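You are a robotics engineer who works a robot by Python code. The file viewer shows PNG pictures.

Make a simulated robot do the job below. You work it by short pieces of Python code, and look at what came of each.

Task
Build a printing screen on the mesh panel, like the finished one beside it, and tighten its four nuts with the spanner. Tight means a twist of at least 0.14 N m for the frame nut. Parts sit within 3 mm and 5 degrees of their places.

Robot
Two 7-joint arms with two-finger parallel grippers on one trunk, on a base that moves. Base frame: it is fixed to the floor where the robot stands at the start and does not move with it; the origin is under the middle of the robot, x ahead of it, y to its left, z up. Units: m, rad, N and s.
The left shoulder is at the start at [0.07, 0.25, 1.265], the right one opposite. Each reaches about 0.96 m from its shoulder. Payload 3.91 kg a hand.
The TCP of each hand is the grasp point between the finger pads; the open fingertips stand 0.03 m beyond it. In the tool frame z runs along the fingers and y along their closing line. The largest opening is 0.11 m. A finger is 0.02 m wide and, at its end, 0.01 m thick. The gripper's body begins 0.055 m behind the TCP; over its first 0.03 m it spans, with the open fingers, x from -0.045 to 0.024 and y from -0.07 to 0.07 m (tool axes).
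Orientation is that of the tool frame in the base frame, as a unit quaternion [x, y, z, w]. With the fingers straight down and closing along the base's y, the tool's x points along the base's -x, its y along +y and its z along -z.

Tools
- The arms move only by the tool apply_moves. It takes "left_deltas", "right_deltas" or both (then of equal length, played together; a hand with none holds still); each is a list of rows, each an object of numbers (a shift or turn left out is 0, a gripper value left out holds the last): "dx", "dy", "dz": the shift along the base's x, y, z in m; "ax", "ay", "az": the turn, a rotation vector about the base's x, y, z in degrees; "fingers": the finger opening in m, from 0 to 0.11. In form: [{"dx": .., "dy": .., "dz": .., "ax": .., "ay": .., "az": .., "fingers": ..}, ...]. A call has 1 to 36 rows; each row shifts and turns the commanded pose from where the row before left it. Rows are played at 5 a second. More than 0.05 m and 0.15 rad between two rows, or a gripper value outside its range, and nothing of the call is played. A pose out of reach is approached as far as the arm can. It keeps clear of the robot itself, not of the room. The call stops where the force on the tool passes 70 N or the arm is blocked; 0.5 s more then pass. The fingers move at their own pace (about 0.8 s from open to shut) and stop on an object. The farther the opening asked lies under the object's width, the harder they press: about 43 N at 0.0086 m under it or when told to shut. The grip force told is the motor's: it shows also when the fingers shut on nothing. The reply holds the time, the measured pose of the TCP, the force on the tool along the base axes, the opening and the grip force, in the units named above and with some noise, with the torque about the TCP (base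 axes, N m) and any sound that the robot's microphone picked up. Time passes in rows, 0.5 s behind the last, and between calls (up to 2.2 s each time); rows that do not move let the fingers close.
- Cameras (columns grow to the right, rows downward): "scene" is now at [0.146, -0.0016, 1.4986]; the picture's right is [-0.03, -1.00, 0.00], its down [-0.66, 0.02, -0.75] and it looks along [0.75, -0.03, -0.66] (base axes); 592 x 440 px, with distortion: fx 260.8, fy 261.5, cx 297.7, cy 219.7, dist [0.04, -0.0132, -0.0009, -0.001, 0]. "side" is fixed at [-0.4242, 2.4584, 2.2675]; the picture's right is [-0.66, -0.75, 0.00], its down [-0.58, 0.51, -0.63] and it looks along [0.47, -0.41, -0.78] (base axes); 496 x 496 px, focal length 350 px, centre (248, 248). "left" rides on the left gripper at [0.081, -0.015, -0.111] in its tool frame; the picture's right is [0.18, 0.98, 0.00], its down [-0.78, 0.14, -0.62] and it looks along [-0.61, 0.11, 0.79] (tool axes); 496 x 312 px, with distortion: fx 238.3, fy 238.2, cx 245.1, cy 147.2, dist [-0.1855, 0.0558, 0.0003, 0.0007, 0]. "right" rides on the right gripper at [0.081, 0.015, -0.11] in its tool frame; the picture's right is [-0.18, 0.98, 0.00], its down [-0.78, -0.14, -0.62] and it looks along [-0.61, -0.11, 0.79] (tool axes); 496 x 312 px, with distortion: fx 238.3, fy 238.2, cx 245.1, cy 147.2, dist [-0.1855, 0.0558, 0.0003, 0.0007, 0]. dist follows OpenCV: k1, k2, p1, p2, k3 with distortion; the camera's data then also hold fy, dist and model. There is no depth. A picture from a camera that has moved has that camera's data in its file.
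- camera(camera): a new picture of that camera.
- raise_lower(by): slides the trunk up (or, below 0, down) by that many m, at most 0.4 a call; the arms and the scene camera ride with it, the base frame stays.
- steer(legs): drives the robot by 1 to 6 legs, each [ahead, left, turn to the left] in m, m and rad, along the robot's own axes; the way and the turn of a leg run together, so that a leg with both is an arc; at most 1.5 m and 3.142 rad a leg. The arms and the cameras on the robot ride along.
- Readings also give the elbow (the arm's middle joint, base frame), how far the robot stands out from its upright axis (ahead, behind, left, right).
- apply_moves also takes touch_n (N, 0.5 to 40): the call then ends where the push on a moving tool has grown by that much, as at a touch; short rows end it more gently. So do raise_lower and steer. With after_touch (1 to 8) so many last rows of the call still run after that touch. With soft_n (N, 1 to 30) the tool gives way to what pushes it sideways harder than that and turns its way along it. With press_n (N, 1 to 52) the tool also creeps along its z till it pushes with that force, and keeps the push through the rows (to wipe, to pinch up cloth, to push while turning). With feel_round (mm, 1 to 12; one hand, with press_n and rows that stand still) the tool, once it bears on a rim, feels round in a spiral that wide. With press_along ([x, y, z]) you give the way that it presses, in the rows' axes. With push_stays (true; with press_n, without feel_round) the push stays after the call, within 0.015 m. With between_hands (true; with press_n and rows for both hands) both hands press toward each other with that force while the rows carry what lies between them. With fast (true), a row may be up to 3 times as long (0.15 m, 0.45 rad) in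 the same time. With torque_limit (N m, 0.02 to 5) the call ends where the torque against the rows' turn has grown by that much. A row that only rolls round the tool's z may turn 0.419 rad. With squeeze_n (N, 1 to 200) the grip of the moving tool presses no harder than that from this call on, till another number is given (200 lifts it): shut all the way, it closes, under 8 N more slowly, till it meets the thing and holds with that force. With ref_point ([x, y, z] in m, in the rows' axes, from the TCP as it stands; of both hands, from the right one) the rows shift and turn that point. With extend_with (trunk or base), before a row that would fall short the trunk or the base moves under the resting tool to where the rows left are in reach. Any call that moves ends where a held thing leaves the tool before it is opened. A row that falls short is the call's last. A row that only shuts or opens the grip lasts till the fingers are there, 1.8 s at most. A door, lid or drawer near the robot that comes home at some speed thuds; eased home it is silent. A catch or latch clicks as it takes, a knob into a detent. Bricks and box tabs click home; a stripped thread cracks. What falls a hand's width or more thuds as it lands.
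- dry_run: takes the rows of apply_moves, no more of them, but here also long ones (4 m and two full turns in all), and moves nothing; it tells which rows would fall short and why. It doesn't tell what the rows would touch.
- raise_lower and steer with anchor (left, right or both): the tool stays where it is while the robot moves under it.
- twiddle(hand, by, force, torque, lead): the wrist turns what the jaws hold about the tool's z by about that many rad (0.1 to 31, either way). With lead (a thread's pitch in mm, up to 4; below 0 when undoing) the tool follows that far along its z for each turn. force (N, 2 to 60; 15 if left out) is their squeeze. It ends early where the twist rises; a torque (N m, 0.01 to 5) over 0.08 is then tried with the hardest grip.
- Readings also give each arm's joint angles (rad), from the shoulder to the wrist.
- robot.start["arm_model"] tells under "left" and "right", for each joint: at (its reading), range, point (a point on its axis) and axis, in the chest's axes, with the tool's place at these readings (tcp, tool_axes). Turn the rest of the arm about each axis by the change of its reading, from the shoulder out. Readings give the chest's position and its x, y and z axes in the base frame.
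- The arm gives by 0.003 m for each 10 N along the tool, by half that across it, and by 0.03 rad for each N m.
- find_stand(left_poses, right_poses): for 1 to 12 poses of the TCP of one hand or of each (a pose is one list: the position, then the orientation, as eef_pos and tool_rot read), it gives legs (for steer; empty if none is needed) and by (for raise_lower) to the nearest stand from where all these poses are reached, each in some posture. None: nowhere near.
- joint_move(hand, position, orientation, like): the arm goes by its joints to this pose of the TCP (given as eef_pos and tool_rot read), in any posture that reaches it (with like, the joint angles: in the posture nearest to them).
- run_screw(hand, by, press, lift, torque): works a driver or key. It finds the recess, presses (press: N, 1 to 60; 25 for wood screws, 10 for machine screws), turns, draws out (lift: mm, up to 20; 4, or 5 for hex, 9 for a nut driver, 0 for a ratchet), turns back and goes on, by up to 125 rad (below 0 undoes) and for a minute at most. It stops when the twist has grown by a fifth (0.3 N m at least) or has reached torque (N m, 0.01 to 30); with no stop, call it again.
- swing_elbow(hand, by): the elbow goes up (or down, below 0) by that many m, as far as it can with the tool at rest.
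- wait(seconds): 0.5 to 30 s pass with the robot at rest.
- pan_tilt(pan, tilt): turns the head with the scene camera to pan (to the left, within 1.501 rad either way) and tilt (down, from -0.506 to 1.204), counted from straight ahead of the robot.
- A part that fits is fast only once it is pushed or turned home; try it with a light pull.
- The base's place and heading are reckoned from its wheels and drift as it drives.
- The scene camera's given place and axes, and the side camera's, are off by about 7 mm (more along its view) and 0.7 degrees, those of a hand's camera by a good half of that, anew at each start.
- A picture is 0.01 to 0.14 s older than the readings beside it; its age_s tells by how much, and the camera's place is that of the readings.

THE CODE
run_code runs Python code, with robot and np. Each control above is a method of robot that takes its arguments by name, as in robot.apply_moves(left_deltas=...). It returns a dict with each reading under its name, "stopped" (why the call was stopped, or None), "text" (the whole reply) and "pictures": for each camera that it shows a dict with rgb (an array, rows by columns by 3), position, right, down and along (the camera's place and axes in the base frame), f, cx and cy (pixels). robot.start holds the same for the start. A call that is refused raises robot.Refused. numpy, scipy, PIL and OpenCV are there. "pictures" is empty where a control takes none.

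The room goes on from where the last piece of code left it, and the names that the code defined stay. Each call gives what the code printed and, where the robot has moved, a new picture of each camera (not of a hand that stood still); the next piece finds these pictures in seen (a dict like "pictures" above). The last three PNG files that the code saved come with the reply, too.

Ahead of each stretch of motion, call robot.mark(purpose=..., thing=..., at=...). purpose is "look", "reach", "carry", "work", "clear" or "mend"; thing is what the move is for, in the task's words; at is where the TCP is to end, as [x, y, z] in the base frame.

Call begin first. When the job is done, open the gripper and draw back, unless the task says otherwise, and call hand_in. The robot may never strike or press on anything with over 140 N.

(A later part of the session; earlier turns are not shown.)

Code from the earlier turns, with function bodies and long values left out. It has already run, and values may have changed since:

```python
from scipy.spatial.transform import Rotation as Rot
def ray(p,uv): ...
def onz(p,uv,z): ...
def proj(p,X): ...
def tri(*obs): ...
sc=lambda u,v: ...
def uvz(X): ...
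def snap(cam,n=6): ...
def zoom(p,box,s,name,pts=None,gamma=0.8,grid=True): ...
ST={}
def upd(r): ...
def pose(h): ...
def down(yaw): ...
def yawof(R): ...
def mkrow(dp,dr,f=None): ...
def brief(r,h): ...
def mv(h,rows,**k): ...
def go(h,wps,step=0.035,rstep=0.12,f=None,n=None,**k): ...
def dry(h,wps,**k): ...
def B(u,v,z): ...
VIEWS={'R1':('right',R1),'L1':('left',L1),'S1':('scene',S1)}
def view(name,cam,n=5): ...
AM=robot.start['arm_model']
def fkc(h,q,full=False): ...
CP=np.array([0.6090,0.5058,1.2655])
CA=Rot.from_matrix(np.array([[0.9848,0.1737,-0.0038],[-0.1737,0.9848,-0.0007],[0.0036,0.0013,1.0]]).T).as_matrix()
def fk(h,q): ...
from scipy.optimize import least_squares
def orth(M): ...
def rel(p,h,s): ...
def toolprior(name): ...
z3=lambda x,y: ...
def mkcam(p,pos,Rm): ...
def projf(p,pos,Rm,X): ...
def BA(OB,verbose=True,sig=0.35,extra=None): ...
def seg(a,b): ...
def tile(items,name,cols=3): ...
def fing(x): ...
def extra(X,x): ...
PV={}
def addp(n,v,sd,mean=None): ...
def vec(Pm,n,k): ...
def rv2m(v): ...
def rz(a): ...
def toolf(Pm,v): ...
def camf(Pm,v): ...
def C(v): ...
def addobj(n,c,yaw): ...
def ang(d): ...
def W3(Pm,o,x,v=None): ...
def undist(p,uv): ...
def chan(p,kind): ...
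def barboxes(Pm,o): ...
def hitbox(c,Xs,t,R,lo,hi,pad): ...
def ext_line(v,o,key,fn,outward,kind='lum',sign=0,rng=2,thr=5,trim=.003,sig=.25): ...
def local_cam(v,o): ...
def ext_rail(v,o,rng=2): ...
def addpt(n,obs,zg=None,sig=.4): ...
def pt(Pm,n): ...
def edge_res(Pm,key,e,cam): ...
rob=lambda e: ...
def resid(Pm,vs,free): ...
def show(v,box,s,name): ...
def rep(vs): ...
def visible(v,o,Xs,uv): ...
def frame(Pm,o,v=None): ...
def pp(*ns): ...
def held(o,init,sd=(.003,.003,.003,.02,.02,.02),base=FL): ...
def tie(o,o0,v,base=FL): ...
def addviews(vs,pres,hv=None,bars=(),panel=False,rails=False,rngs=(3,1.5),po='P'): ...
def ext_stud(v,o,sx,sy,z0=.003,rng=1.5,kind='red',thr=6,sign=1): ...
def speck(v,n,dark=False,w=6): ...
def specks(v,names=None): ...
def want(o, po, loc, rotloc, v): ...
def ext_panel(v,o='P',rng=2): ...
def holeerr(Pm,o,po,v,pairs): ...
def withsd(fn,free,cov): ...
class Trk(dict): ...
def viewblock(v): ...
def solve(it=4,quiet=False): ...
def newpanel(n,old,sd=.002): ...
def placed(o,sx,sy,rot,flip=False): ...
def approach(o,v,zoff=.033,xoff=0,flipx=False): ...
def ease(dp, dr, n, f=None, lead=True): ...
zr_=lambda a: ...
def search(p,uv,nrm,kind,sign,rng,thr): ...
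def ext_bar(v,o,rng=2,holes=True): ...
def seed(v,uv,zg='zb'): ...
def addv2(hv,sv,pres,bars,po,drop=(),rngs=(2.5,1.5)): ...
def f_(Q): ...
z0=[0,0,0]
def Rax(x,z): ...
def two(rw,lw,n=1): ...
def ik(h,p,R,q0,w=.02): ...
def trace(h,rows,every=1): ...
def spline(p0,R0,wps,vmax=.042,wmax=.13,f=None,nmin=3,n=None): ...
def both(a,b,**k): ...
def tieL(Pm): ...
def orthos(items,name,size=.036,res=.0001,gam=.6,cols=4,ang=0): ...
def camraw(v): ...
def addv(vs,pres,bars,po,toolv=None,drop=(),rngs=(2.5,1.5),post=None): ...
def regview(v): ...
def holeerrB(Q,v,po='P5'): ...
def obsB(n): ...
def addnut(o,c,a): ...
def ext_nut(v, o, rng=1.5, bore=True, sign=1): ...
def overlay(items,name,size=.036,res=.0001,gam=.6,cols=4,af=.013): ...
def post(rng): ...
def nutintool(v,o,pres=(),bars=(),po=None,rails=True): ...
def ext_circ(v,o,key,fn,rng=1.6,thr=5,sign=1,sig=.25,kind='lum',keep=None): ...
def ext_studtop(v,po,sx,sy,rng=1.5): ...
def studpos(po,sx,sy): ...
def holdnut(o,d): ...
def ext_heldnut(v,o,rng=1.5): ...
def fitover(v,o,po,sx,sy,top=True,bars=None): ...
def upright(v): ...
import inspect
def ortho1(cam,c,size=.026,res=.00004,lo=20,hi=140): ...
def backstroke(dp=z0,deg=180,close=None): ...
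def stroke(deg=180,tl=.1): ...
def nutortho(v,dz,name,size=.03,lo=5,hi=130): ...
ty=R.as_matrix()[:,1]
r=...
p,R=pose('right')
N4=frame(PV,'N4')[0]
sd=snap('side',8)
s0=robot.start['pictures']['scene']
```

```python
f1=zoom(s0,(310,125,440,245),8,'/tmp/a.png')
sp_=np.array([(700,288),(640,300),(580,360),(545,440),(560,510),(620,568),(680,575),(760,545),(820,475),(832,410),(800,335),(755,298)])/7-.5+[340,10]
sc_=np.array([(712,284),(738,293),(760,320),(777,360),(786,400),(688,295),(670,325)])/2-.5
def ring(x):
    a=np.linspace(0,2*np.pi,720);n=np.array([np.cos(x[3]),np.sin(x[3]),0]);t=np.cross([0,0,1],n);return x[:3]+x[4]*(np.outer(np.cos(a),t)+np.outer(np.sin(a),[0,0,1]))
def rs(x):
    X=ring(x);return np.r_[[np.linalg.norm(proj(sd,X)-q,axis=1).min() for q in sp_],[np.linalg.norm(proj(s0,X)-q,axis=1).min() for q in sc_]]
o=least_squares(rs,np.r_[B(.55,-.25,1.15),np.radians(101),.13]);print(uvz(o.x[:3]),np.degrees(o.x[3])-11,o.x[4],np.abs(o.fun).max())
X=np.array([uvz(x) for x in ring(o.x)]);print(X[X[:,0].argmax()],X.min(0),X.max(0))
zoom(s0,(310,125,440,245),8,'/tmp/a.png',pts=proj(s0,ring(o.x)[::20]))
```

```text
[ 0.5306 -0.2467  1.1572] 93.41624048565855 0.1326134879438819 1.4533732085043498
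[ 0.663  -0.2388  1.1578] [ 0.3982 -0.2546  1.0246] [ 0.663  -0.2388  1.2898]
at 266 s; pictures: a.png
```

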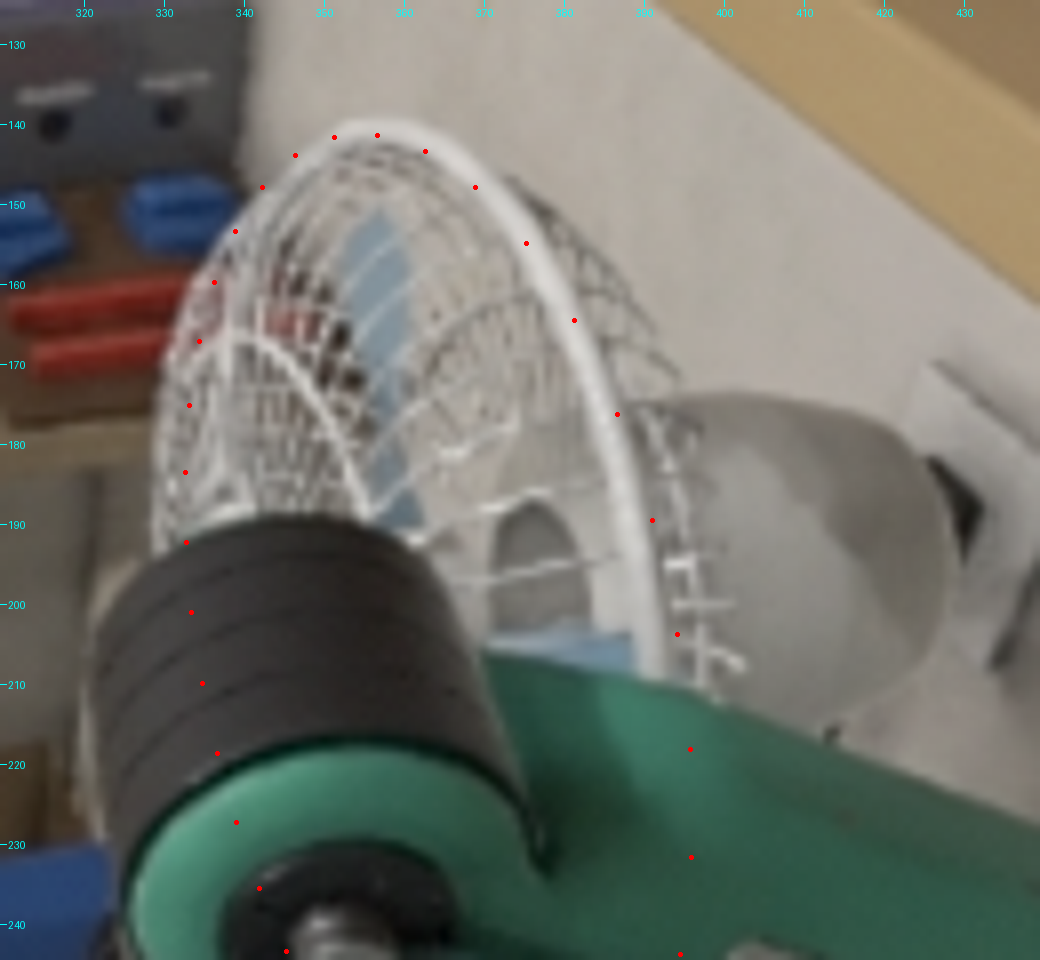

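```python
print([k for k in PV if k.startswith('m')]); print(vec(PV,'mscene',6) if 'mscene0' in PV else None)
pts=[ST['right_elbow'],ST['left_elbow'],pose('left')[0],pose('right')[0],studpos('P7',-1,1),studpos('P7',-1,-1),studpos('P7',1,-1),VIEWS['S49'][1]['position'],np.array([.6065,.5044,0]),frame(PV,'N4')[0]]
zoom(sd,(200,10,420,190),6,'/tmp/a.png',pts=proj(sd,np.array(pts)))
```

```text
['mright0', 'mright1', 'mright2', 'mright3', 'mright4', 'mright5', 'mleft0', 'mleft1', 'mleft2', 'mleft3', 'mleft4', 'mleft5', 'mscene0', 'mscene1', 'mscene2', 'mscene3', 'mscene4', 'mscene5']
[-0.0035 -0.0035  0.004  -0.0009  0.0108  0.0084]
at 266 s; pictures: a.png
```

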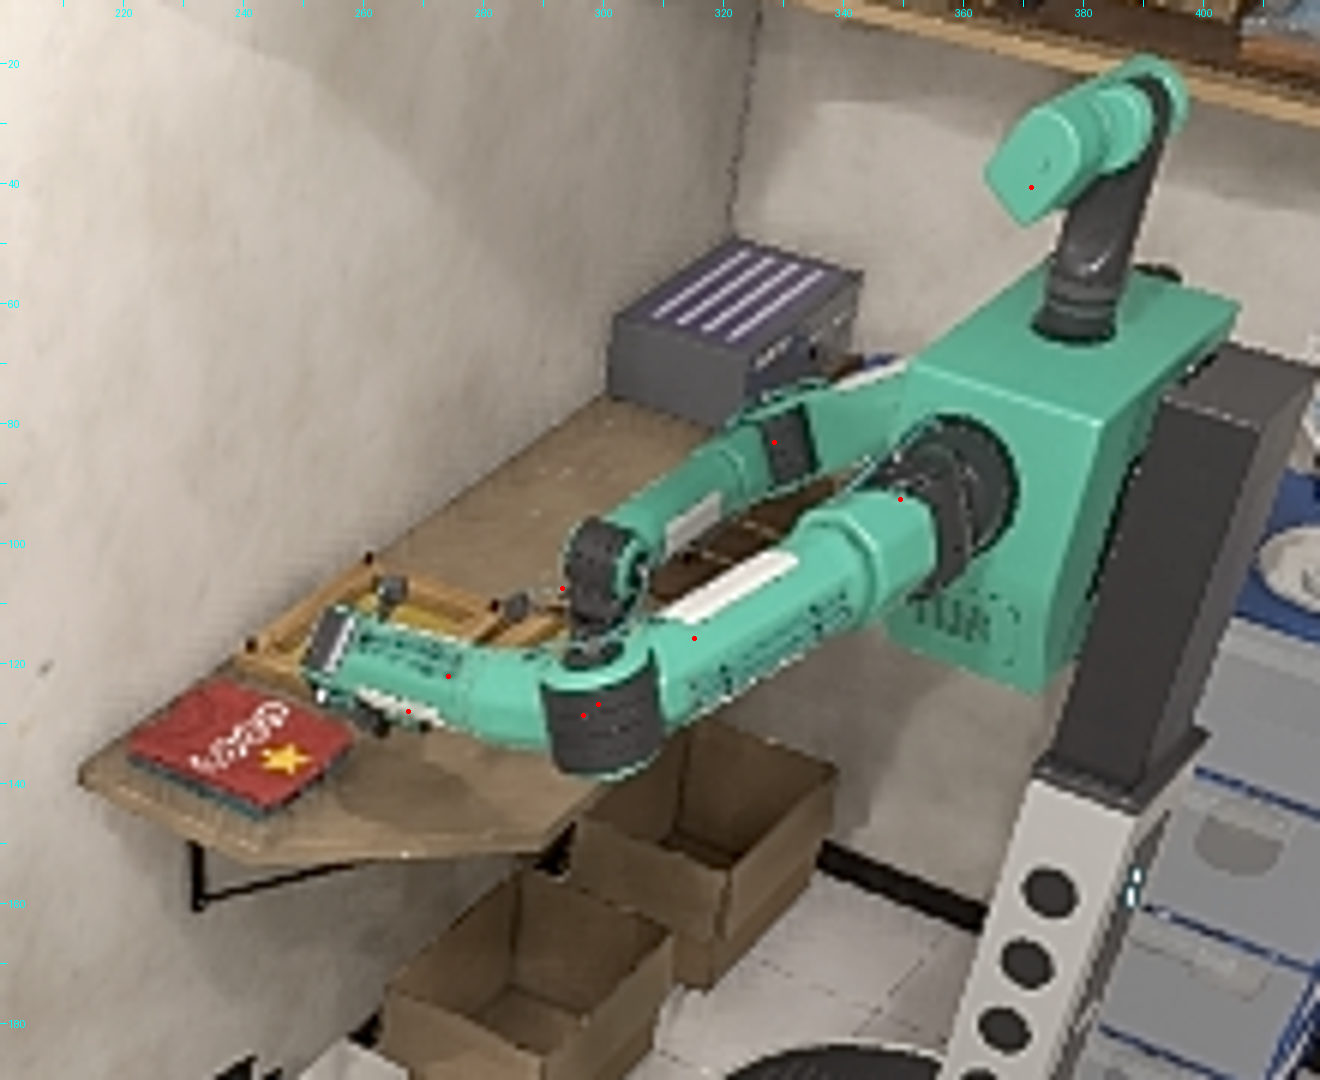

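```python
def elbows(h,p,R,q0,n=14):
    lo,hi=np.array(AM[h]['range']).T;out=[];q=np.array(q0,float)
    e0=CP+CA@fkc(h,q,True)[2][3]
    for z in np.linspace(e0[2],e0[2]-.26,n):
        def f(x):
            a,b=fk(h,x);return np.r_[(a-p)*10,(b*R.inv()).as_rotvec(),((CP+CA@fkc(h,x,True)[2][3])[2]-z)*3,.002*(x-q)]
        s=least_squares(f,np.clip(q,lo+1e-3,hi-1e-3),bounds=(lo,hi));q=s.x;print(q.round(2),'%.3f'%np.abs(s.fun[:7]).max(),uvz(CP+CA@fkc(h,q,True)[2][3]).round(3))
q,e=ik('right',N4+[0,0,.022],down(-50),np.array([1.12,1.63,-1.46,2.01,-1.7,1.26,-1.69]));elbows('right',N4+[0,0,.022],down(-50),q,8)
print(AM['right']['range'])
```

```text
[ 1.03  1.56 -1.54  1.94 -1.78  1.1  -1.66] 0.000 [ 0.771 -0.272  1.253]
[-0.33  1.46 -0.09  1.94 -1.84  1.22 -1.69] 0.000 [ 0.752 -0.269  1.216]
[-0.36  1.35  0.01  1.94 -1.9   1.33 -1.73] 0.000 [ 0.737 -0.262  1.179]
[-0.34  1.25  0.08  1.94 -1.96  1.43 -1.77] 0.000 [ 0.726 -0.252  1.141]
[-0.31  1.14  0.13  1.94 -2.02  1.54 -1.81] 0.000 [ 0.718 -0.237  1.104]
[-0.27  1.04  0.18  1.94 -2.1   1.64 -1.87] 0.000 [ 0.714 -0.217  1.067]
[-0.23  0.92  0.23  1.94 -2.18  1.74 -1.94] 0.000 [ 0.714 -0.193  1.03 ]
[-0.18  0.8   0.29  1.94 -2.28  1.85 -2.02] 0.000 [ 0.72  -0.163  0.993]
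[[-1.15192, 2.96706], [-0.40143, 2.56563], [-2.56563, 2.56563], [0.03491, 2.51327], [-2.86234, 2.86234], [-2.00713, 2.00713], [-3.00197, 3.00197]]
at 266 s; pictures: none, as the robot has not moved
```

```python
p,R=pose('right')
tg=N4+[0,0,.022+.04]
rv=(down(-50)*R.inv()).as_rotvec()
rows=spline(p,R,[(p+[0,0,.03],[0,0,0]),(p+[.015,-.07,.06],rv*.1),(tg+[0.0,.10,.012],rv*.9),(tg+[0,.045,.006],rv*.96)],f=None)
rows[-1]={k:2*x for k,x in rows[-1].items()}
rest=tg-p-sum(np.array([w['dx'],w['dy'],w['dz']]) for w in rows);rr=np.degrees(rv)-sum(np.array([w['ax'],w['ay'],w['az']]) for w in rows)
print(rest,rr)
rows+=[mkrow(rest*a,rr*a) for a in(.55,.3,.15)]
for r_ in rows[2:]: r_['fingers']=.025
print(len(rows),[round(np.linalg.norm([w['dx'],w['dy'],w['dz']]),3) for w in rows]);trace('right',rows,4)
robot.mark(purpose='reach',thing='frame nut',at=[float(x) for x in N4+[0,0,.022]])
mv('right',rows);print(uvz(np.array(ST['right_elbow'])))
v=view('R57','right',n=10);zoom(v,(0,0,496,312),2,'/tmp/a.png',grid=False)
cam=camraw('R57');ortho1(cam,N4).save('/tmp/b.png')
```

```text
[ 0.     -0.0257 -0.0037] [ 0.0154 -0.0018  1.6355]
23 [np.float64(0.022), np.float64(0.029), np.float64(0.047), np.float64(0.038), np.float64(0.038), np.float64(0.038), np.float64(0.039), np.float64(0.039), np.float64(0.039), np.float64(0.039), np.float64(0.04), np.float64(0.04), np.float64(0.04), np.float64(0.039), np.float64(0.039), np.float64(0.039), np.float64(0.039), np.float64(0.039), np.float64(0.039), np.float64(0.039), np.float64(0.014), np.float64(0.008), np.float64(0.004)]
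right 0 [ 1.1  -0.19 -1.5   1.48 -2.04  1.68  0.99] err 0.000 elbow [1.1  0.22 1.09]
right 4 [ 1.16  0.14 -1.46  1.87 -1.94  1.73  0.75] err 0.000 elbow [1.12 0.08 1.11]
right 8 [ 1.18  0.56 -1.47  2.12 -1.91  1.65  0.29] err 0.000 elbow [ 1.08 -0.07  1.13]
right 12 [ 1.18  0.99 -1.48  2.21 -1.89  1.51 -0.35] err 0.000 elbow [ 0.97 -0.2   1.18]
right 16 [ 1.16  1.37 -1.5   2.16 -1.83  1.34 -1.06] err 0.000 elbow [ 0.84 -0.26  1.23]
right 20 [ 1.12  1.59 -1.53  2.   -1.74  1.2  -1.63] err 0.000 elbow [ 0.76 -0.27  1.26]
right 22 [ 1.12  1.6  -1.53  1.98 -1.73  1.19 -1.68] err 0.000 elbow [ 0.76 -0.27  1.26]
right t 271.9 pos [1.0909 0.0537 0.9326] yaw -50.16 z [-0.0046  0.0044 -1.    ] F [0.6, 0.8, -0.4] T [0.01, 0.01, 0.03] w 0.0246 g 0.1 j [1.038, 1.6, -1.445, 1.986, -1.723, 1.194, -1.677] elb [0.7941, -0.1249, 1.2611] STOP None
["right joints allow a turn about the tool's z of: [4.538, -1.222]"]
[ 0.7557 -0.2741  1.2611]
at 272 s; pictures: scene, right, side, a.png, b.png
```

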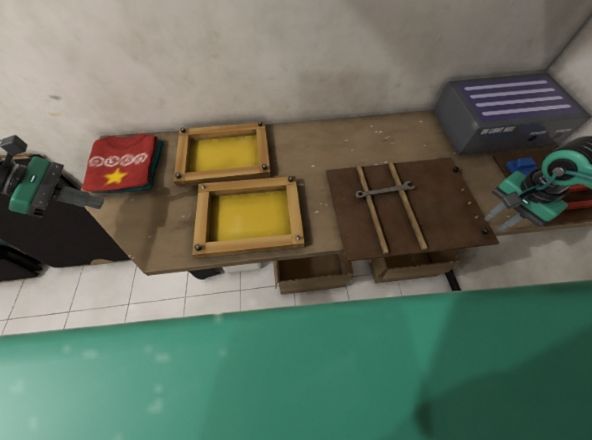

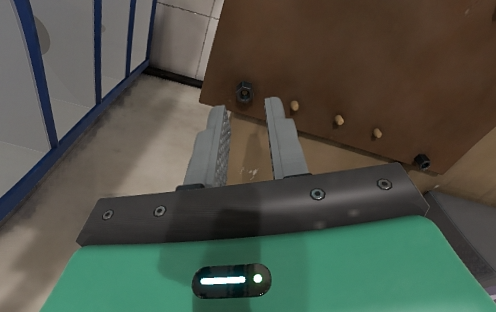

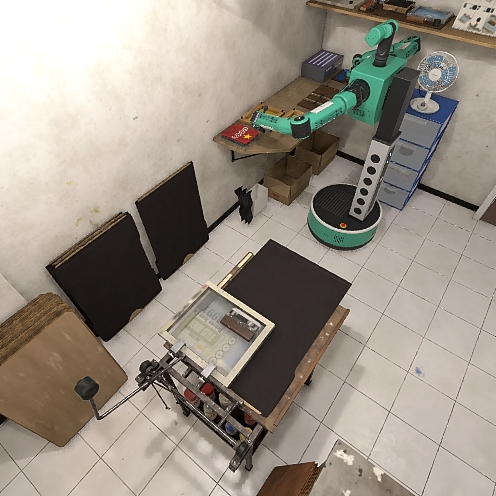

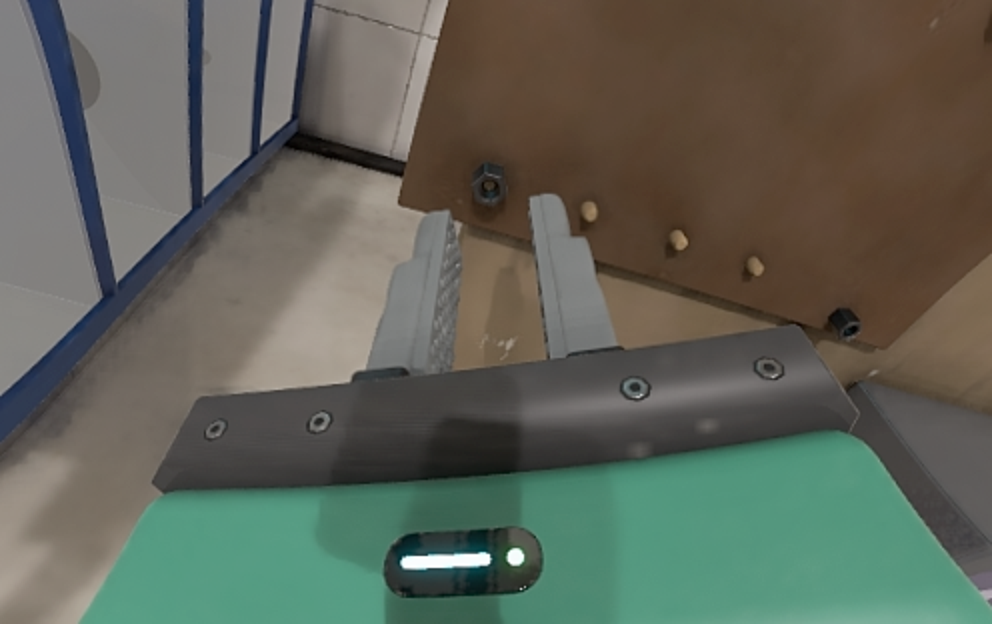

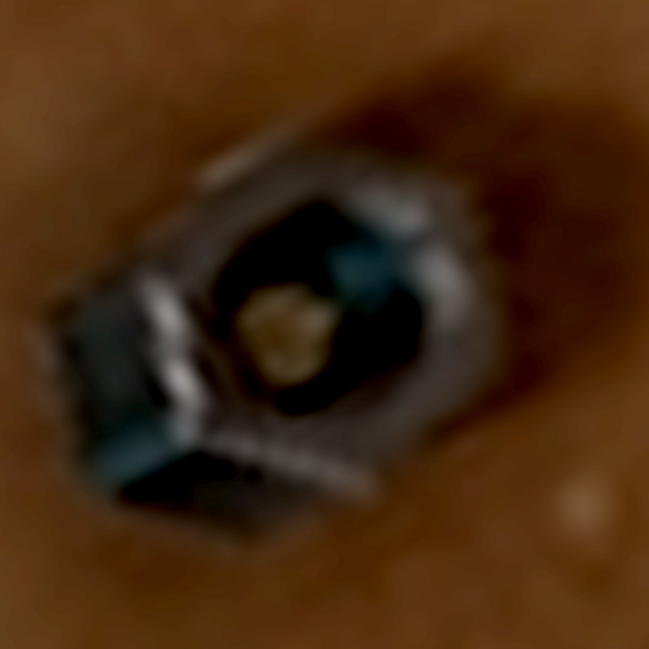

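```python
addp('N4a',np.radians(12),.03);addp('N4x',PV['N4x'],.001);addp('N4y',PV['N4y'],.001)
d=nutintool('R57','N4',rails=False);pp('N4x','N4y','N4a')
N5=onz(C('R57'),(424,164),N4[2]);print(N5,uvz(N5));ortho1(C('R57'),N5).save('/tmp/b.png')
t,R_=toolf(PV,'R57');p,R=pose('right')
dp=frame(PV,'N4')[0]+[0,0,.022]-t;dr=(down(-48)*Rot.from_matrix(R_).inv()).as_rotvec();print(dp,np.degrees(dr))
mv('right',ease(dp*[.6,.6,1],dr*[.5,.5,1],5,f=.025))
v=view('R58','right');d=nutintool('R58','N4',rails=False);overlay([('R58','N4')],'/tmp/a.png',cols=1)
```

```text
R57 [-0.13  0.01  0.17] [-0.  0. -0.] N4.bore:23:-0.02/0.78 N4.f0:3:-0.38/0.66 N4.f1:4:-1.20/0.75 N4.f2:4:0.03/0.06 N4.f3:4:-0.28/0.24 N4.f4:3:0.25/0.66 N4.f5:3:-1.06/1.11
nut top in tool [-0.5107 -1.9328 63.008 ] [  0.17    -0.3908 -62.1338]
{'N4x': (1089.84, 0.54), 'N4y': (51.22, 0.56), 'N4a': (12.059, 1.524)}
[1.2963 0.0823 0.8704] [ 1.2882 -0.1665  0.8704]
[-0.0015 -0.0013 -0.041 ] [-0.2687 -0.3039  2.075 ]
right t 273.3 pos [1.0904 0.0501 0.8935] yaw -48.01 z [ 0.  0. -1.] F [-0.5, -0.2, 0.0] T [0.01, 0.04, -0.02] w 0.0246 g 0.0 j [0.979, 1.562, -1.485, 1.943, -1.778, 1.103, -1.698] elb [0.8051, -0.1216, 1.2539] STOP None
["right joints allow a turn about the tool's z of: [4.712, -1.222]"]
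R58 [-0.16  0.03 -0.64] [0.01 0.   0.  ] N4.bore:22:0.04/0.54 N4.f0:4:0.50/0.22 N4.f1:4:0.22/0.05 N4.f2:4:0.20/0.01 N4.f3:4:0.10/0.07 N4.f4:4:0.45/0.05 N4.f5:4:0.26/0.11
nut top in tool [ 0.8622  0.846  22.4621] [ -0.0221   0.0135 -59.6892]
at 273 s; pictures: scene, right, side, b.png, a.png
```

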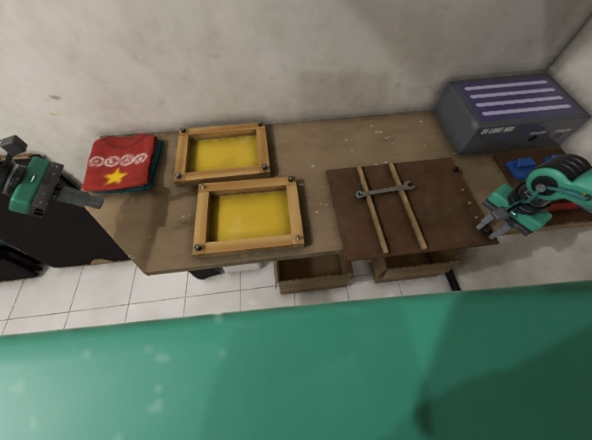

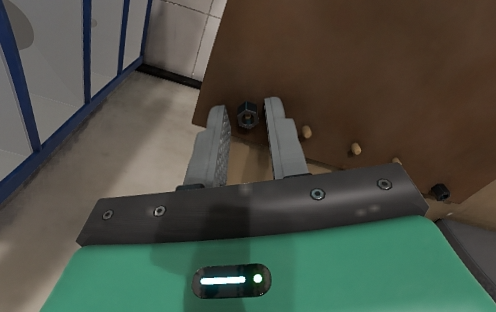

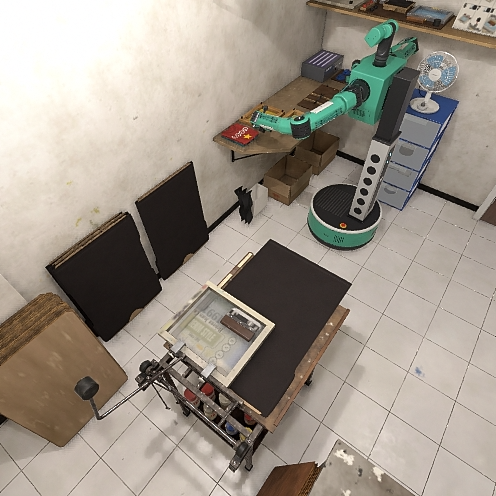

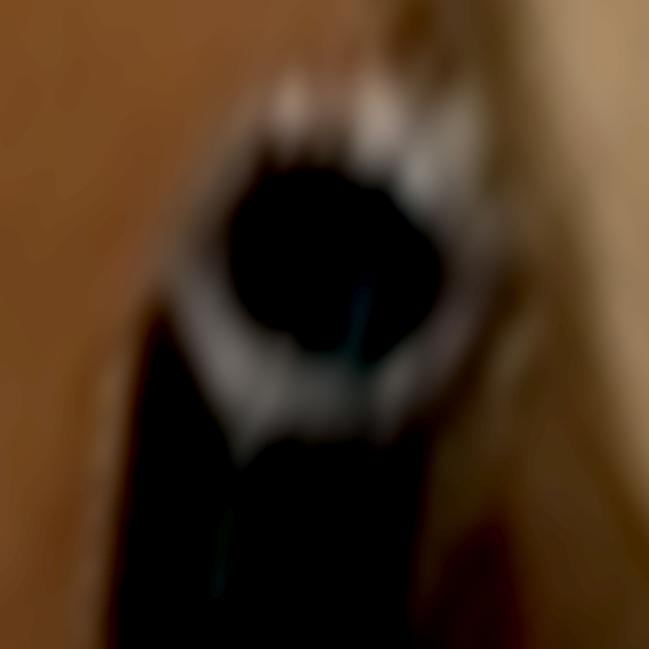

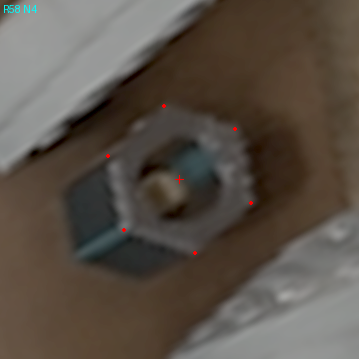

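```python
N5=N5+[.0024,-.0004,0];addnut('N5',N5,33)
mv('right',[mkrow([-.0003,.0004,-.0003],z0,0.0)])
holdnut('N4h',d-[.0004,0,.0003])
p,R=pose('right')
sp=studpos('P7',1,-1);print(sp,uvz(sp))
tg=sp+[0,0,.0338+.024]
rv=(down(55)*R.inv()).as_rotvec()
rows=spline(p,R,[(p+[0,0,.02],[0,0,0]),(p+[.004,.06,.045],rv*.06),(p+[.02,.3,.075],rv*.38),(tg+[-0.01,-.08,.025],rv*.9),(tg,rv)],f=None)
print(len(rows));trace('right',rows,3);print(robot.dry_run(right_deltas=rows)['text'])
```

```text
right t 273.9 pos [1.0906 0.0514 0.8909] yaw -48.01 z [-0.0008 -0.0018 -1.    ] F [0.2, 0.2, -0.2] T [0.0, -0.01, 0.0] w 0.0121 g 42.7 j [0.977, 1.56, -1.485, 1.943, -1.778, 1.103, -1.698] elb [0.807, -0.1202, 1.2533] STOP None
["right joints allow a turn about the tool's z of: [4.712, -1.222]"]
[1.1585 0.8211 0.8878] [1.2939 0.585  0.8878]
21
right 0 [ 1.    1.57 -1.46  1.96 -1.76  1.15 -1.7 ] err 0.000 elbow [ 0.76 -0.27  1.26]
right 3 [ 1.08  1.41 -1.41  2.11 -1.81  1.33 -1.63] err 0.000 elbow [ 0.82 -0.26  1.23]
right 6 [ 1.15  1.13 -1.41  2.14 -1.84  1.48 -1.64] err 0.000 elbow [ 0.92 -0.23  1.19]
right 9 [ 1.21  0.81 -1.44  2.05 -1.85  1.57 -1.72] err 0.000 elbow [ 1.02 -0.15  1.17]
right 12 [ 1.26  0.5  -1.48  1.85 -1.85  1.59 -1.9 ] err 0.000 elbow [ 1.1  -0.05  1.16]
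right 15 [ 1.3   0.2  -1.5   1.56 -1.84  1.58 -2.17] err 0.000 elbow [1.14 0.06 1.16]
right 18 [ 1.33 -0.11 -1.52  1.16 -1.82  1.54 -2.53] err 0.000 elbow [1.14 0.19 1.17]
right 20 [ 1.31 -0.3  -1.54  0.85 -1.82  1.49 -2.77] err 0.000 elbow [1.12 0.26 1.17]
every row is in reach
at 274 s; pictures: scene, right, side
```

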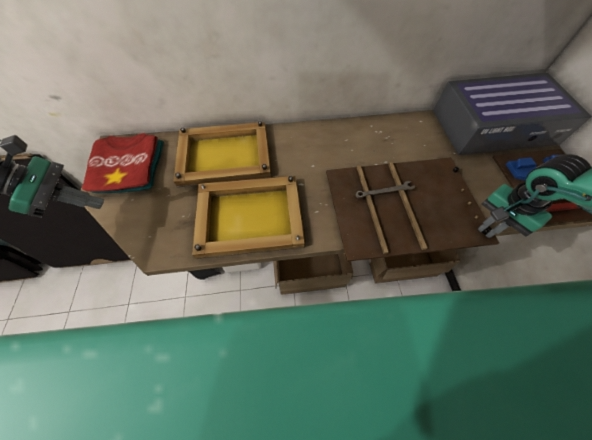

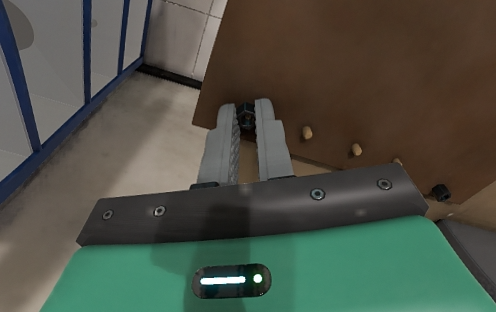

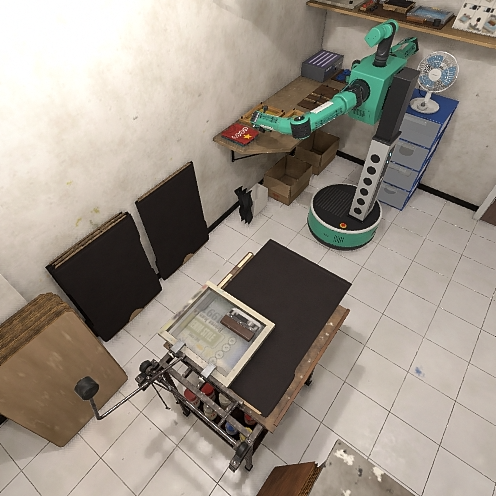

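```python
rv=(down(42)*R.inv()).as_rotvec()
rows=spline(p,R,[(p+[0,0,.02],[0,0,0]),(p+[.004,.06,.045],rv*.06),(p+[.02,.3,.075],rv*.38),(tg+[-0.01,-.08,.025],rv*.9),(tg,rv)],f=None)
robot.mark(purpose='carry',thing='frame nut',at=[float(x) for x in sp+[0,0,.028]])
mv('right',rows)
v=view('R59','right');s=view('S59','scene')
newpanel('P8','P7',.003)
y=fitover('R59','N4h','P8',1,-1)
pp('P7x','P7y','P7a','P8x','P8y','P8a')
show('R59',(100,0,400,220),4,'/tmp/a.png')
orthos([('R59',studpos('P8',1,-1)),('R59',frame(PV,'N4h','R59')[0])],'/tmp/b.png',cols=2)
```

```text
right t 278.6 pos [1.1579 0.8213 0.9449] yaw 41.94 z [ 0.0004  0.0044 -1.    ] F [0.4, -0.3, -0.2] T [0.03, 0.02, -0.06] w 0.0121 g 43.1 j [1.333, -0.279, -1.574, 0.894, -1.791, 1.47, -2.513] elb [1.0567, 0.4636, 1.1802] STOP None
["right joints allow a turn about the tool's z of: [5.585, -0.349]"]
R59 [-0.52  0.36 -0.11] [-0.01 -0.01 -0.03] Dcp.side1:20:0.06/0.15 Bp.top1:53:-0.16/0.12 Bp.side-1:60:0.00/0.19 Bp.end-1:3:0.26/0.05 P8.top1-1:13:-0.17/0.39 P8.st1-11:4:-0.18/0.27 P8.st1-1-1:3:-0.08/0.50 N4h.f0:4:0.05/0.08 N4h.f2:4:0.01/0.07 N4h.f3:3:-0.10/0.14 N4h.f5:3:-0.01/0.00
nut bottom - stud top [-2.1804  0.0405 24.4487] [0.3271 0.227  0.6041] in hand [ 0.4691 -0.0682 22.1526]
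{'P7x': (1089.68, 0.52), 'P7y': (680.25, 0.51), 'P7a': (101.196, 0.123), 'P8x': (1090.34, 0.38), 'P8y': (680.59, 0.25), 'P8a': (101.256, 0.101)}
at 279 s; pictures: scene, right, side, a.png, b.png
```

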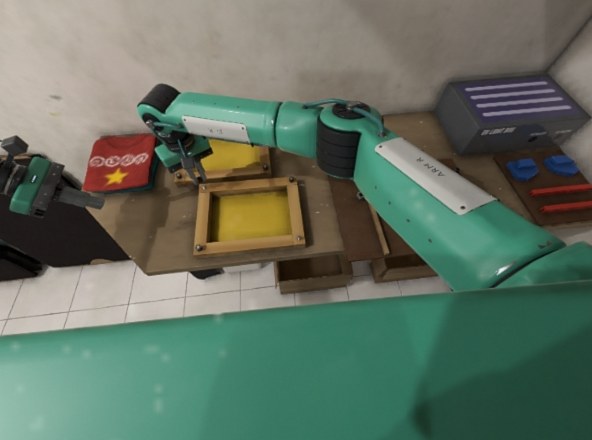

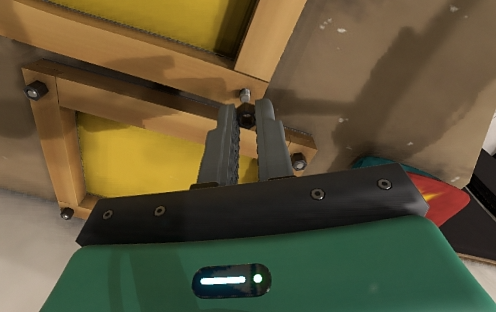

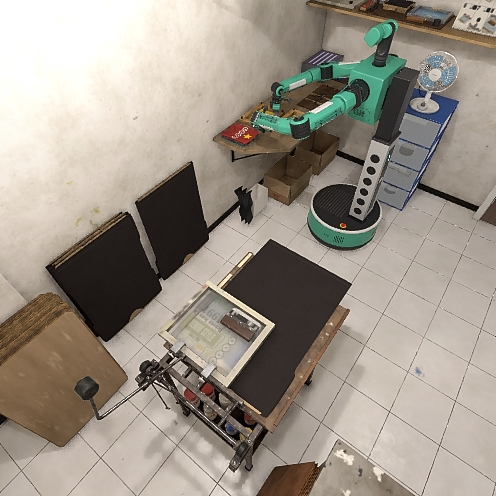

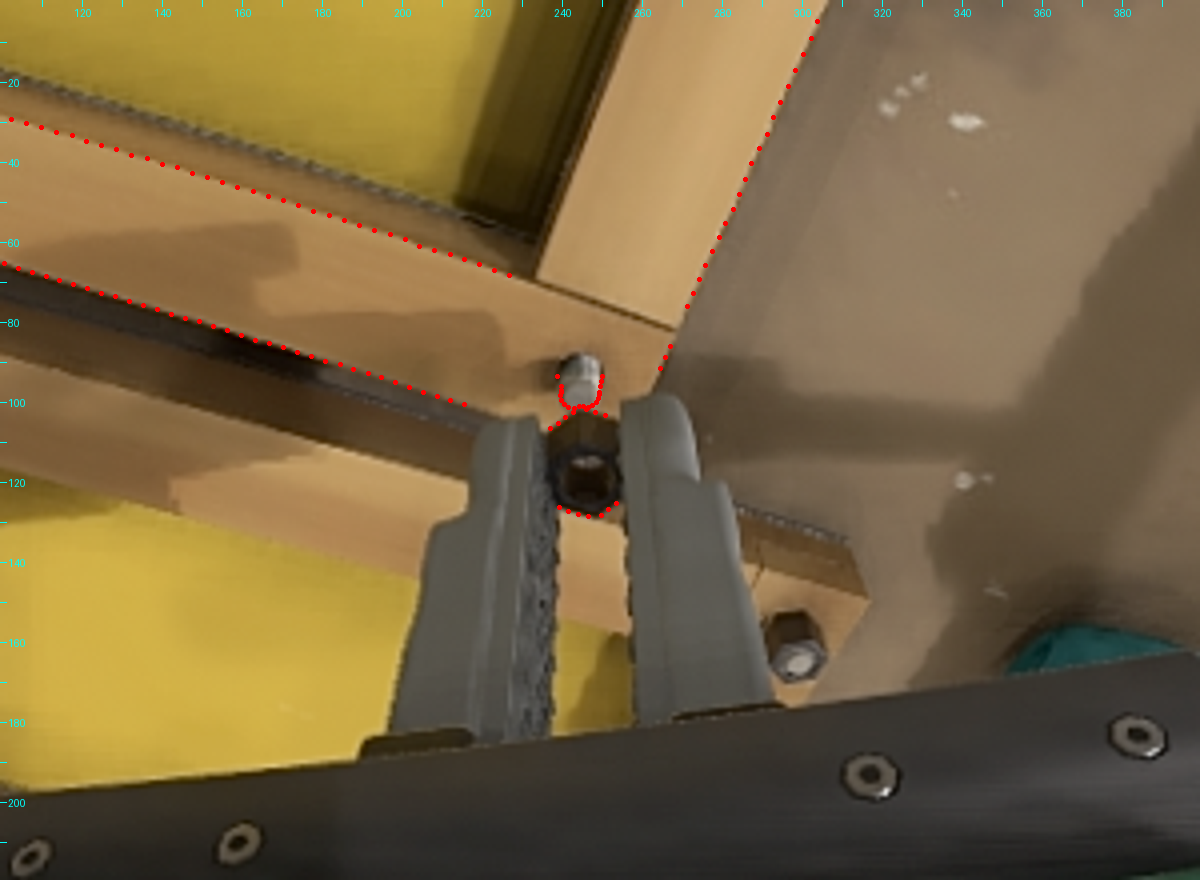

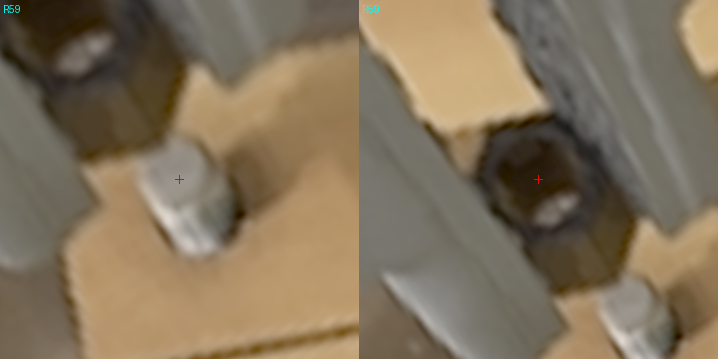

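```python
dp=-y+[0.0002,0.0002,.003];dr=upright('R59')*.5
mv('right',ease(dp,dr,4))
v=view('R60','right');y=fitover('R60','N4h','P8',1,-1,top=False)
show('R60',(150,40,330,200),6,'/tmp/a.png')
```

```text
right t 279.9 pos [1.1598 0.8217 0.9247] yaw 41.84 z [-0.0007  0.0019 -1.    ] F [0.4, 0.1, 0.5] T [0.01, -0.01, 0.0] w 0.0121 g 43.2 j [1.306, -0.29, -1.593, 0.855, -1.799, 1.44, -2.534] elb [1.0525, 0.4656, 1.1693] STOP None
["right joints allow a turn about the tool's z of: [5.585, -0.349]"]
R60 [-0.61  0.2  -0.28] [ 0.   -0.01 -0.  ] Dcp.side1:20:-0.03/0.14 Bp.top1:51:-0.00/0.16 Bp.side-1:52:0.00/0.14 N4h.f0:3:-0.36/0.17 N4h.f2:4:-0.16/0.05 N4h.f5:3:-0.10/0.12
nut bottom - stud top [-0.0894 -0.1115  3.1099] [0.3084 0.2437 0.57  ] in hand [ 0.4176  0.0065 22.2111]
at 280 s; pictures: scene, right, side, a.png
```

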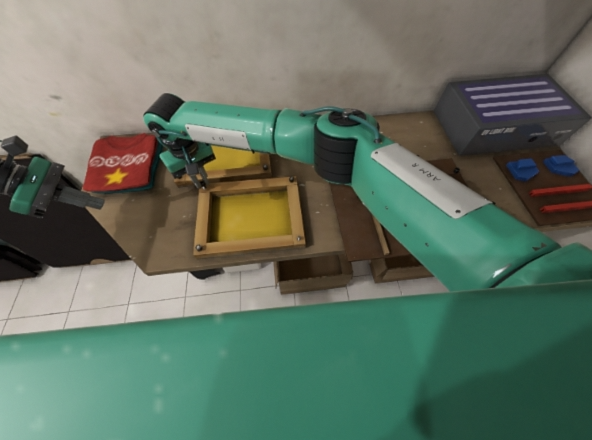

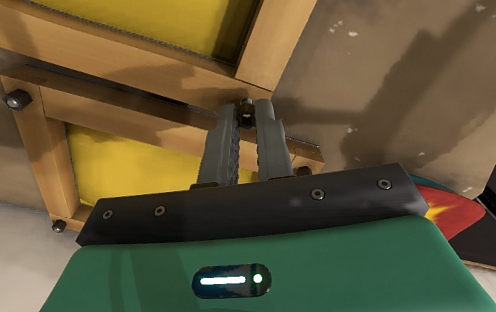

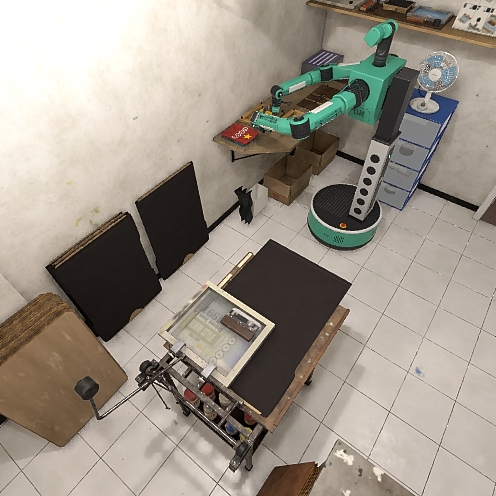

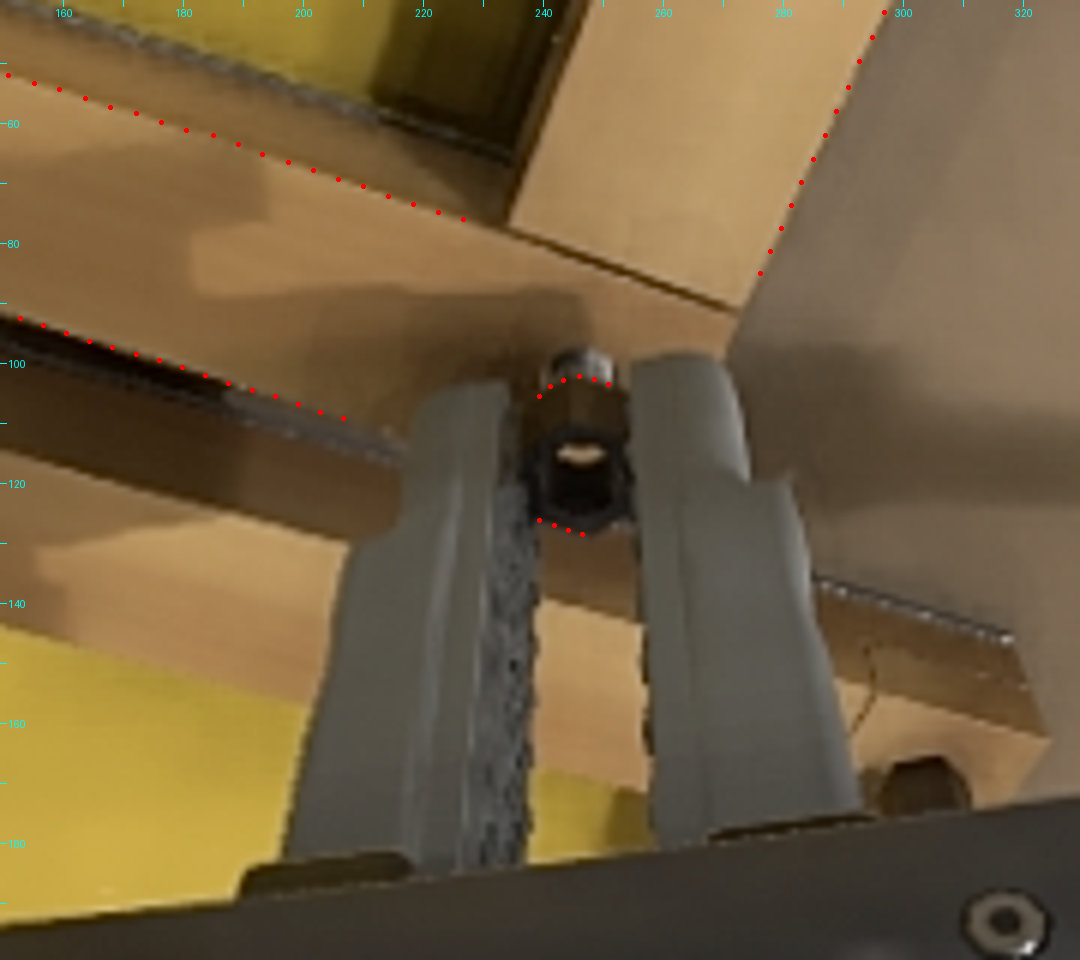

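```python
r=mv('right',[mkrow([0,0,-.0015],z0)]+[mkrow(z0,z0)]*6,press_n=3,push_stays=True)
z=pose('right')[0][2]
trace('right',[mkrow(z0,[0,0,-24])]*10,3)
if z<.9178:
    robot.mark(purpose='work',thing='frame nut',at=[float(x) for x in studpos('P8',1,-1)+[0,0,.023]])
    r=mv('right',[mkrow(z0,[0,0,-24*.9999])]*10,press_n=3,torque_limit=.1)
v=view('R61','right');zoom(v,(190,60,310,160),8,'/tmp/a.png')
```

```text
right t 281.6 pos [1.1595 0.8212 0.9176] yaw 42.31 z [-0.0011 -0.0026 -1.    ] F [1.0, 1.6, 0.7] T [0.08, -0.02, -0.01] w 0.0121 g 42.9 j [1.297, -0.295, -1.6, 0.843, -1.803, 1.433, -2.546] elb [1.0493, 0.4677, 1.1647] STOP None
["right joints allow a turn about the tool's z of: [5.585, -0.349]"]
right 0 [ 1.29 -0.32 -1.58  0.8  -1.82  1.44 -2.16] err 0.000 elbow [1.12 0.27 1.16]
right 3 [ 1.25 -0.31 -1.51  0.8  -1.89  1.47 -0.91] err 0.000 elbow [1.11 0.26 1.15]
right 6 [ 1.21 -0.32 -1.43  0.81 -1.99  1.51  0.34] err 0.000 elbow [1.11 0.27 1.14]
right 9 [ 1.16 -0.33 -1.32  0.81 -2.11  1.56  1.57] err 0.000 elbow [1.1  0.27 1.12]
right t 284.5 pos [1.1591 0.8221 0.9132] yaw -197.83 z [ 0.0003  0.002  -1.    ] F [0.4, -0.8, 0.4] T [0.05, -0.02, 0.02] w 0.0121 g 43.4 j [1.196, -0.302, -1.415, 0.838, -2.016, 1.518, 1.609] elb [1.0389, 0.4673, 1.1312] STOP None
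["right joints allow a turn about the tool's z of: [1.396, -4.538]"]
at 284 s; pictures: scene, right, side, a.png
```

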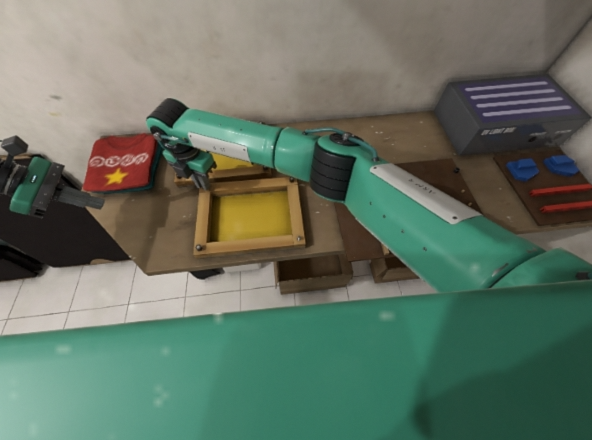

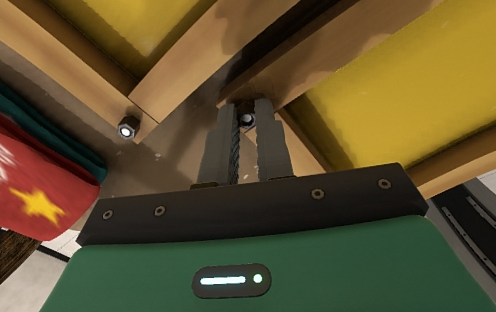

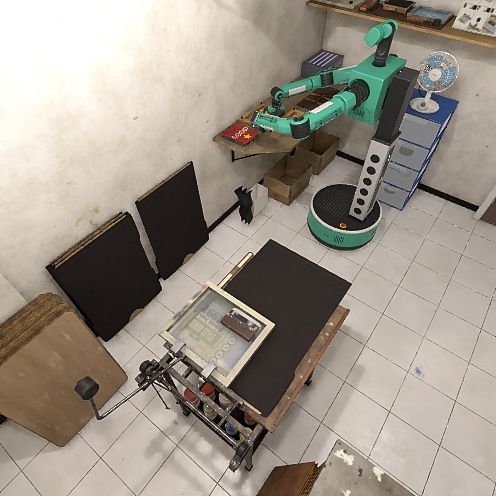

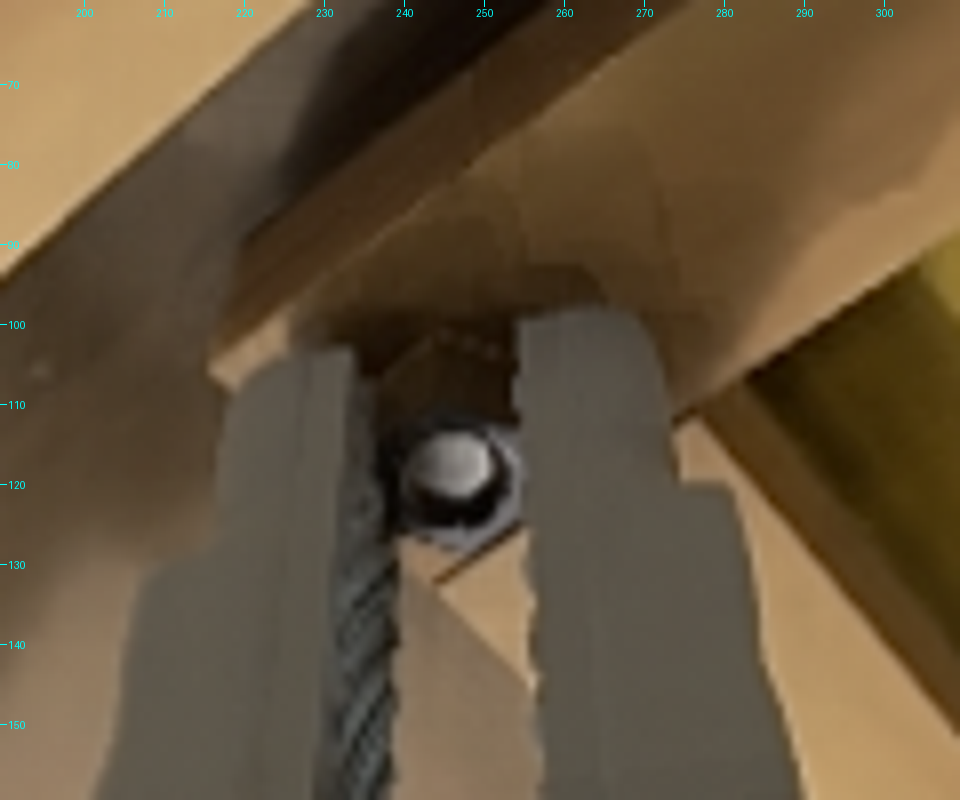

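```python
def backstroke(dp=z0,deg=180,close=None):
    n=int(np.ceil(deg/24.0001))
    rows=[mkrow(z0,z0,.0225)]+[mkrow(np.array(dp)/n,[0,0,deg/n],.0225)]*n
    if close is not None: rows+=[mkrow(z0,z0),mkrow(z0,z0,close)]
    return mv('right',rows)
def stroke(deg=180,tl=.1):
    n=int(np.ceil(deg/24.0001))
    return mv('right',[mkrow([0,0,-.00125*deg/360/n],[0,0,-deg/n])]*n,torque_limit=tl)
for k in range(4):
    backstroke([0,0,.0004],deg=240,close=.008)
    r=stroke(240)
    if r['stopped']: break
backstroke([0,0,.0004],deg=240)
v=view('R62','right',n=12)
f=tile([(VIEWS[n][1],(226,92,268,140),10) for n in('R56','R55','R62')],'/tmp/a.png')
```

```text
right t 288.7 pos [1.159  0.8196 0.913 ] yaw 42.20 z [-0.0011 -0.0026 -1.    ] F [1.2, 1.6, -0.5] T [0.05, -0.01, 0.01] w 0.0123 g 18.6 j [1.314, -0.293, -1.644, 0.846, -1.759, 1.408, -2.539] elb [1.0504, 0.4633, 1.1709] STOP None
["right joints allow a turn about the tool's z of: [5.585, -0.349]"]
right t 291.2 pos [1.1588 0.8209 0.9121] yaw -197.95 z [ 0. -0. -1.] F [-0.3, 1.1, 0.2] T [0.05, -0.03, 0.0] w 0.0123 g 18.8 j [1.197, -0.297, -1.424, 0.846, -2.009, 1.515, 1.614] elb [1.0401, 0.465, 1.1329] STOP None
["right joints allow a turn about the tool's z of: [1.396, -4.538]"]
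right t 294.8 pos [1.1591 0.8215 0.9125] yaw 41.84 z [ 0.0007 -0.0019 -1.    ] F [0.1, -1.8, 1.3] T [0.01, 0.11, 0.01] w 0.0123 g 23.3 j [1.314, -0.295, -1.646, 0.84, -1.758, 1.407, -2.538] elb [1.053, 0.4679, 1.1687] STOP None
["right joints allow a turn about the tool's z of: [5.585, -0.349]"]
right t 297.4 pos [1.158  0.8199 0.9107] yaw -197.95 z [ 0.002  -0.0003 -1.    ] F [-0.5, 3.0, 0.8] T [0.03, -0.03, 0.0] w 0.0122 g 22.9 j [1.197, -0.295, -1.424, 0.846, -2.009, 1.515, 1.618] elb [1.0393, 0.4658, 1.1328] STOP None
["right joints allow a turn about the tool's z of: [1.396, -4.538]"]
right t 301.3 pos [1.1599 0.8187 0.9125] yaw 42.20 z [-0.0023 -0.0052 -1.    ] F [-0.1, -0.8, 0.7] T [0.0, -0.02, 0.03] w 0.0123 g 21.2 j [1.326, -0.297, -1.67, 0.838, -1.731, 1.398, -2.543] elb [1.0522, 0.4692, 1.1708] STOP None
["right joints allow a turn about the tool's z of: [5.585, -0.349]"]
right t 303.9 pos [1.1596 0.8187 0.9101] yaw -198.19 z [-0.0036  0.0026 -1.    ] F [1.3, -0.6, 0.8] T [0.06, 0.03, 0.0] w 0.0122 g 20.8 j [1.197, -0.293, -1.424, 0.85, -2.005, 1.513, 1.618] elb [1.0389, 0.4628, 1.1322] STOP None
["right joints allow a turn about the tool's z of: [1.396, -4.538]"]
right t 307.7 pos [1.1591 0.8202 0.9117] yaw 41.94 z [ 0.0014 -0.0037 -1.    ] F [-0.7, 2.8, 0.5] T [0.04, -0.05, -0.01] w 0.0122 g 21.3 j [1.314, -0.297, -1.649, 0.841, -1.758, 1.407, -2.538] elb [1.0502, 0.4682, 1.1685] STOP None
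["right joints allow a turn about the tool's z of: [5.585, -0.349]"]
right t 310.2 pos [1.1592 0.8202 0.9101] yaw -197.83 z [ 0.0003  0.002  -1.    ] F [-0.2, 0.4, -0.1] T [0.05, 0.01, -0.05] w 0.0122 g 20.5 j [1.201, -0.297, -1.431, 0.845, -2.0, 1.511, 1.614] elb [1.0386, 0.4649, 1.1295] STOP None
["right joints allow a turn about the tool's z of: [1.396, -4.538]"]
right t 313.0 pos [1.1591 0.8187 0.911 ] yaw 42.09 z [-0.0011 -0.0026 -1.    ] F [-0.2, 0.0, 0.1] T [0.03, -0.01, 0.01] w 0.0222 g 0.0 j [1.314, -0.295, -1.665, 0.84, -1.745, 1.395, -2.543] elb [1.0525, 0.469, 1.171] STOP None
["right joints allow a turn about the tool's z of: [5.585, -0.349]"]
at 313 s; pictures: scene, right, side, t.png, a.png
```

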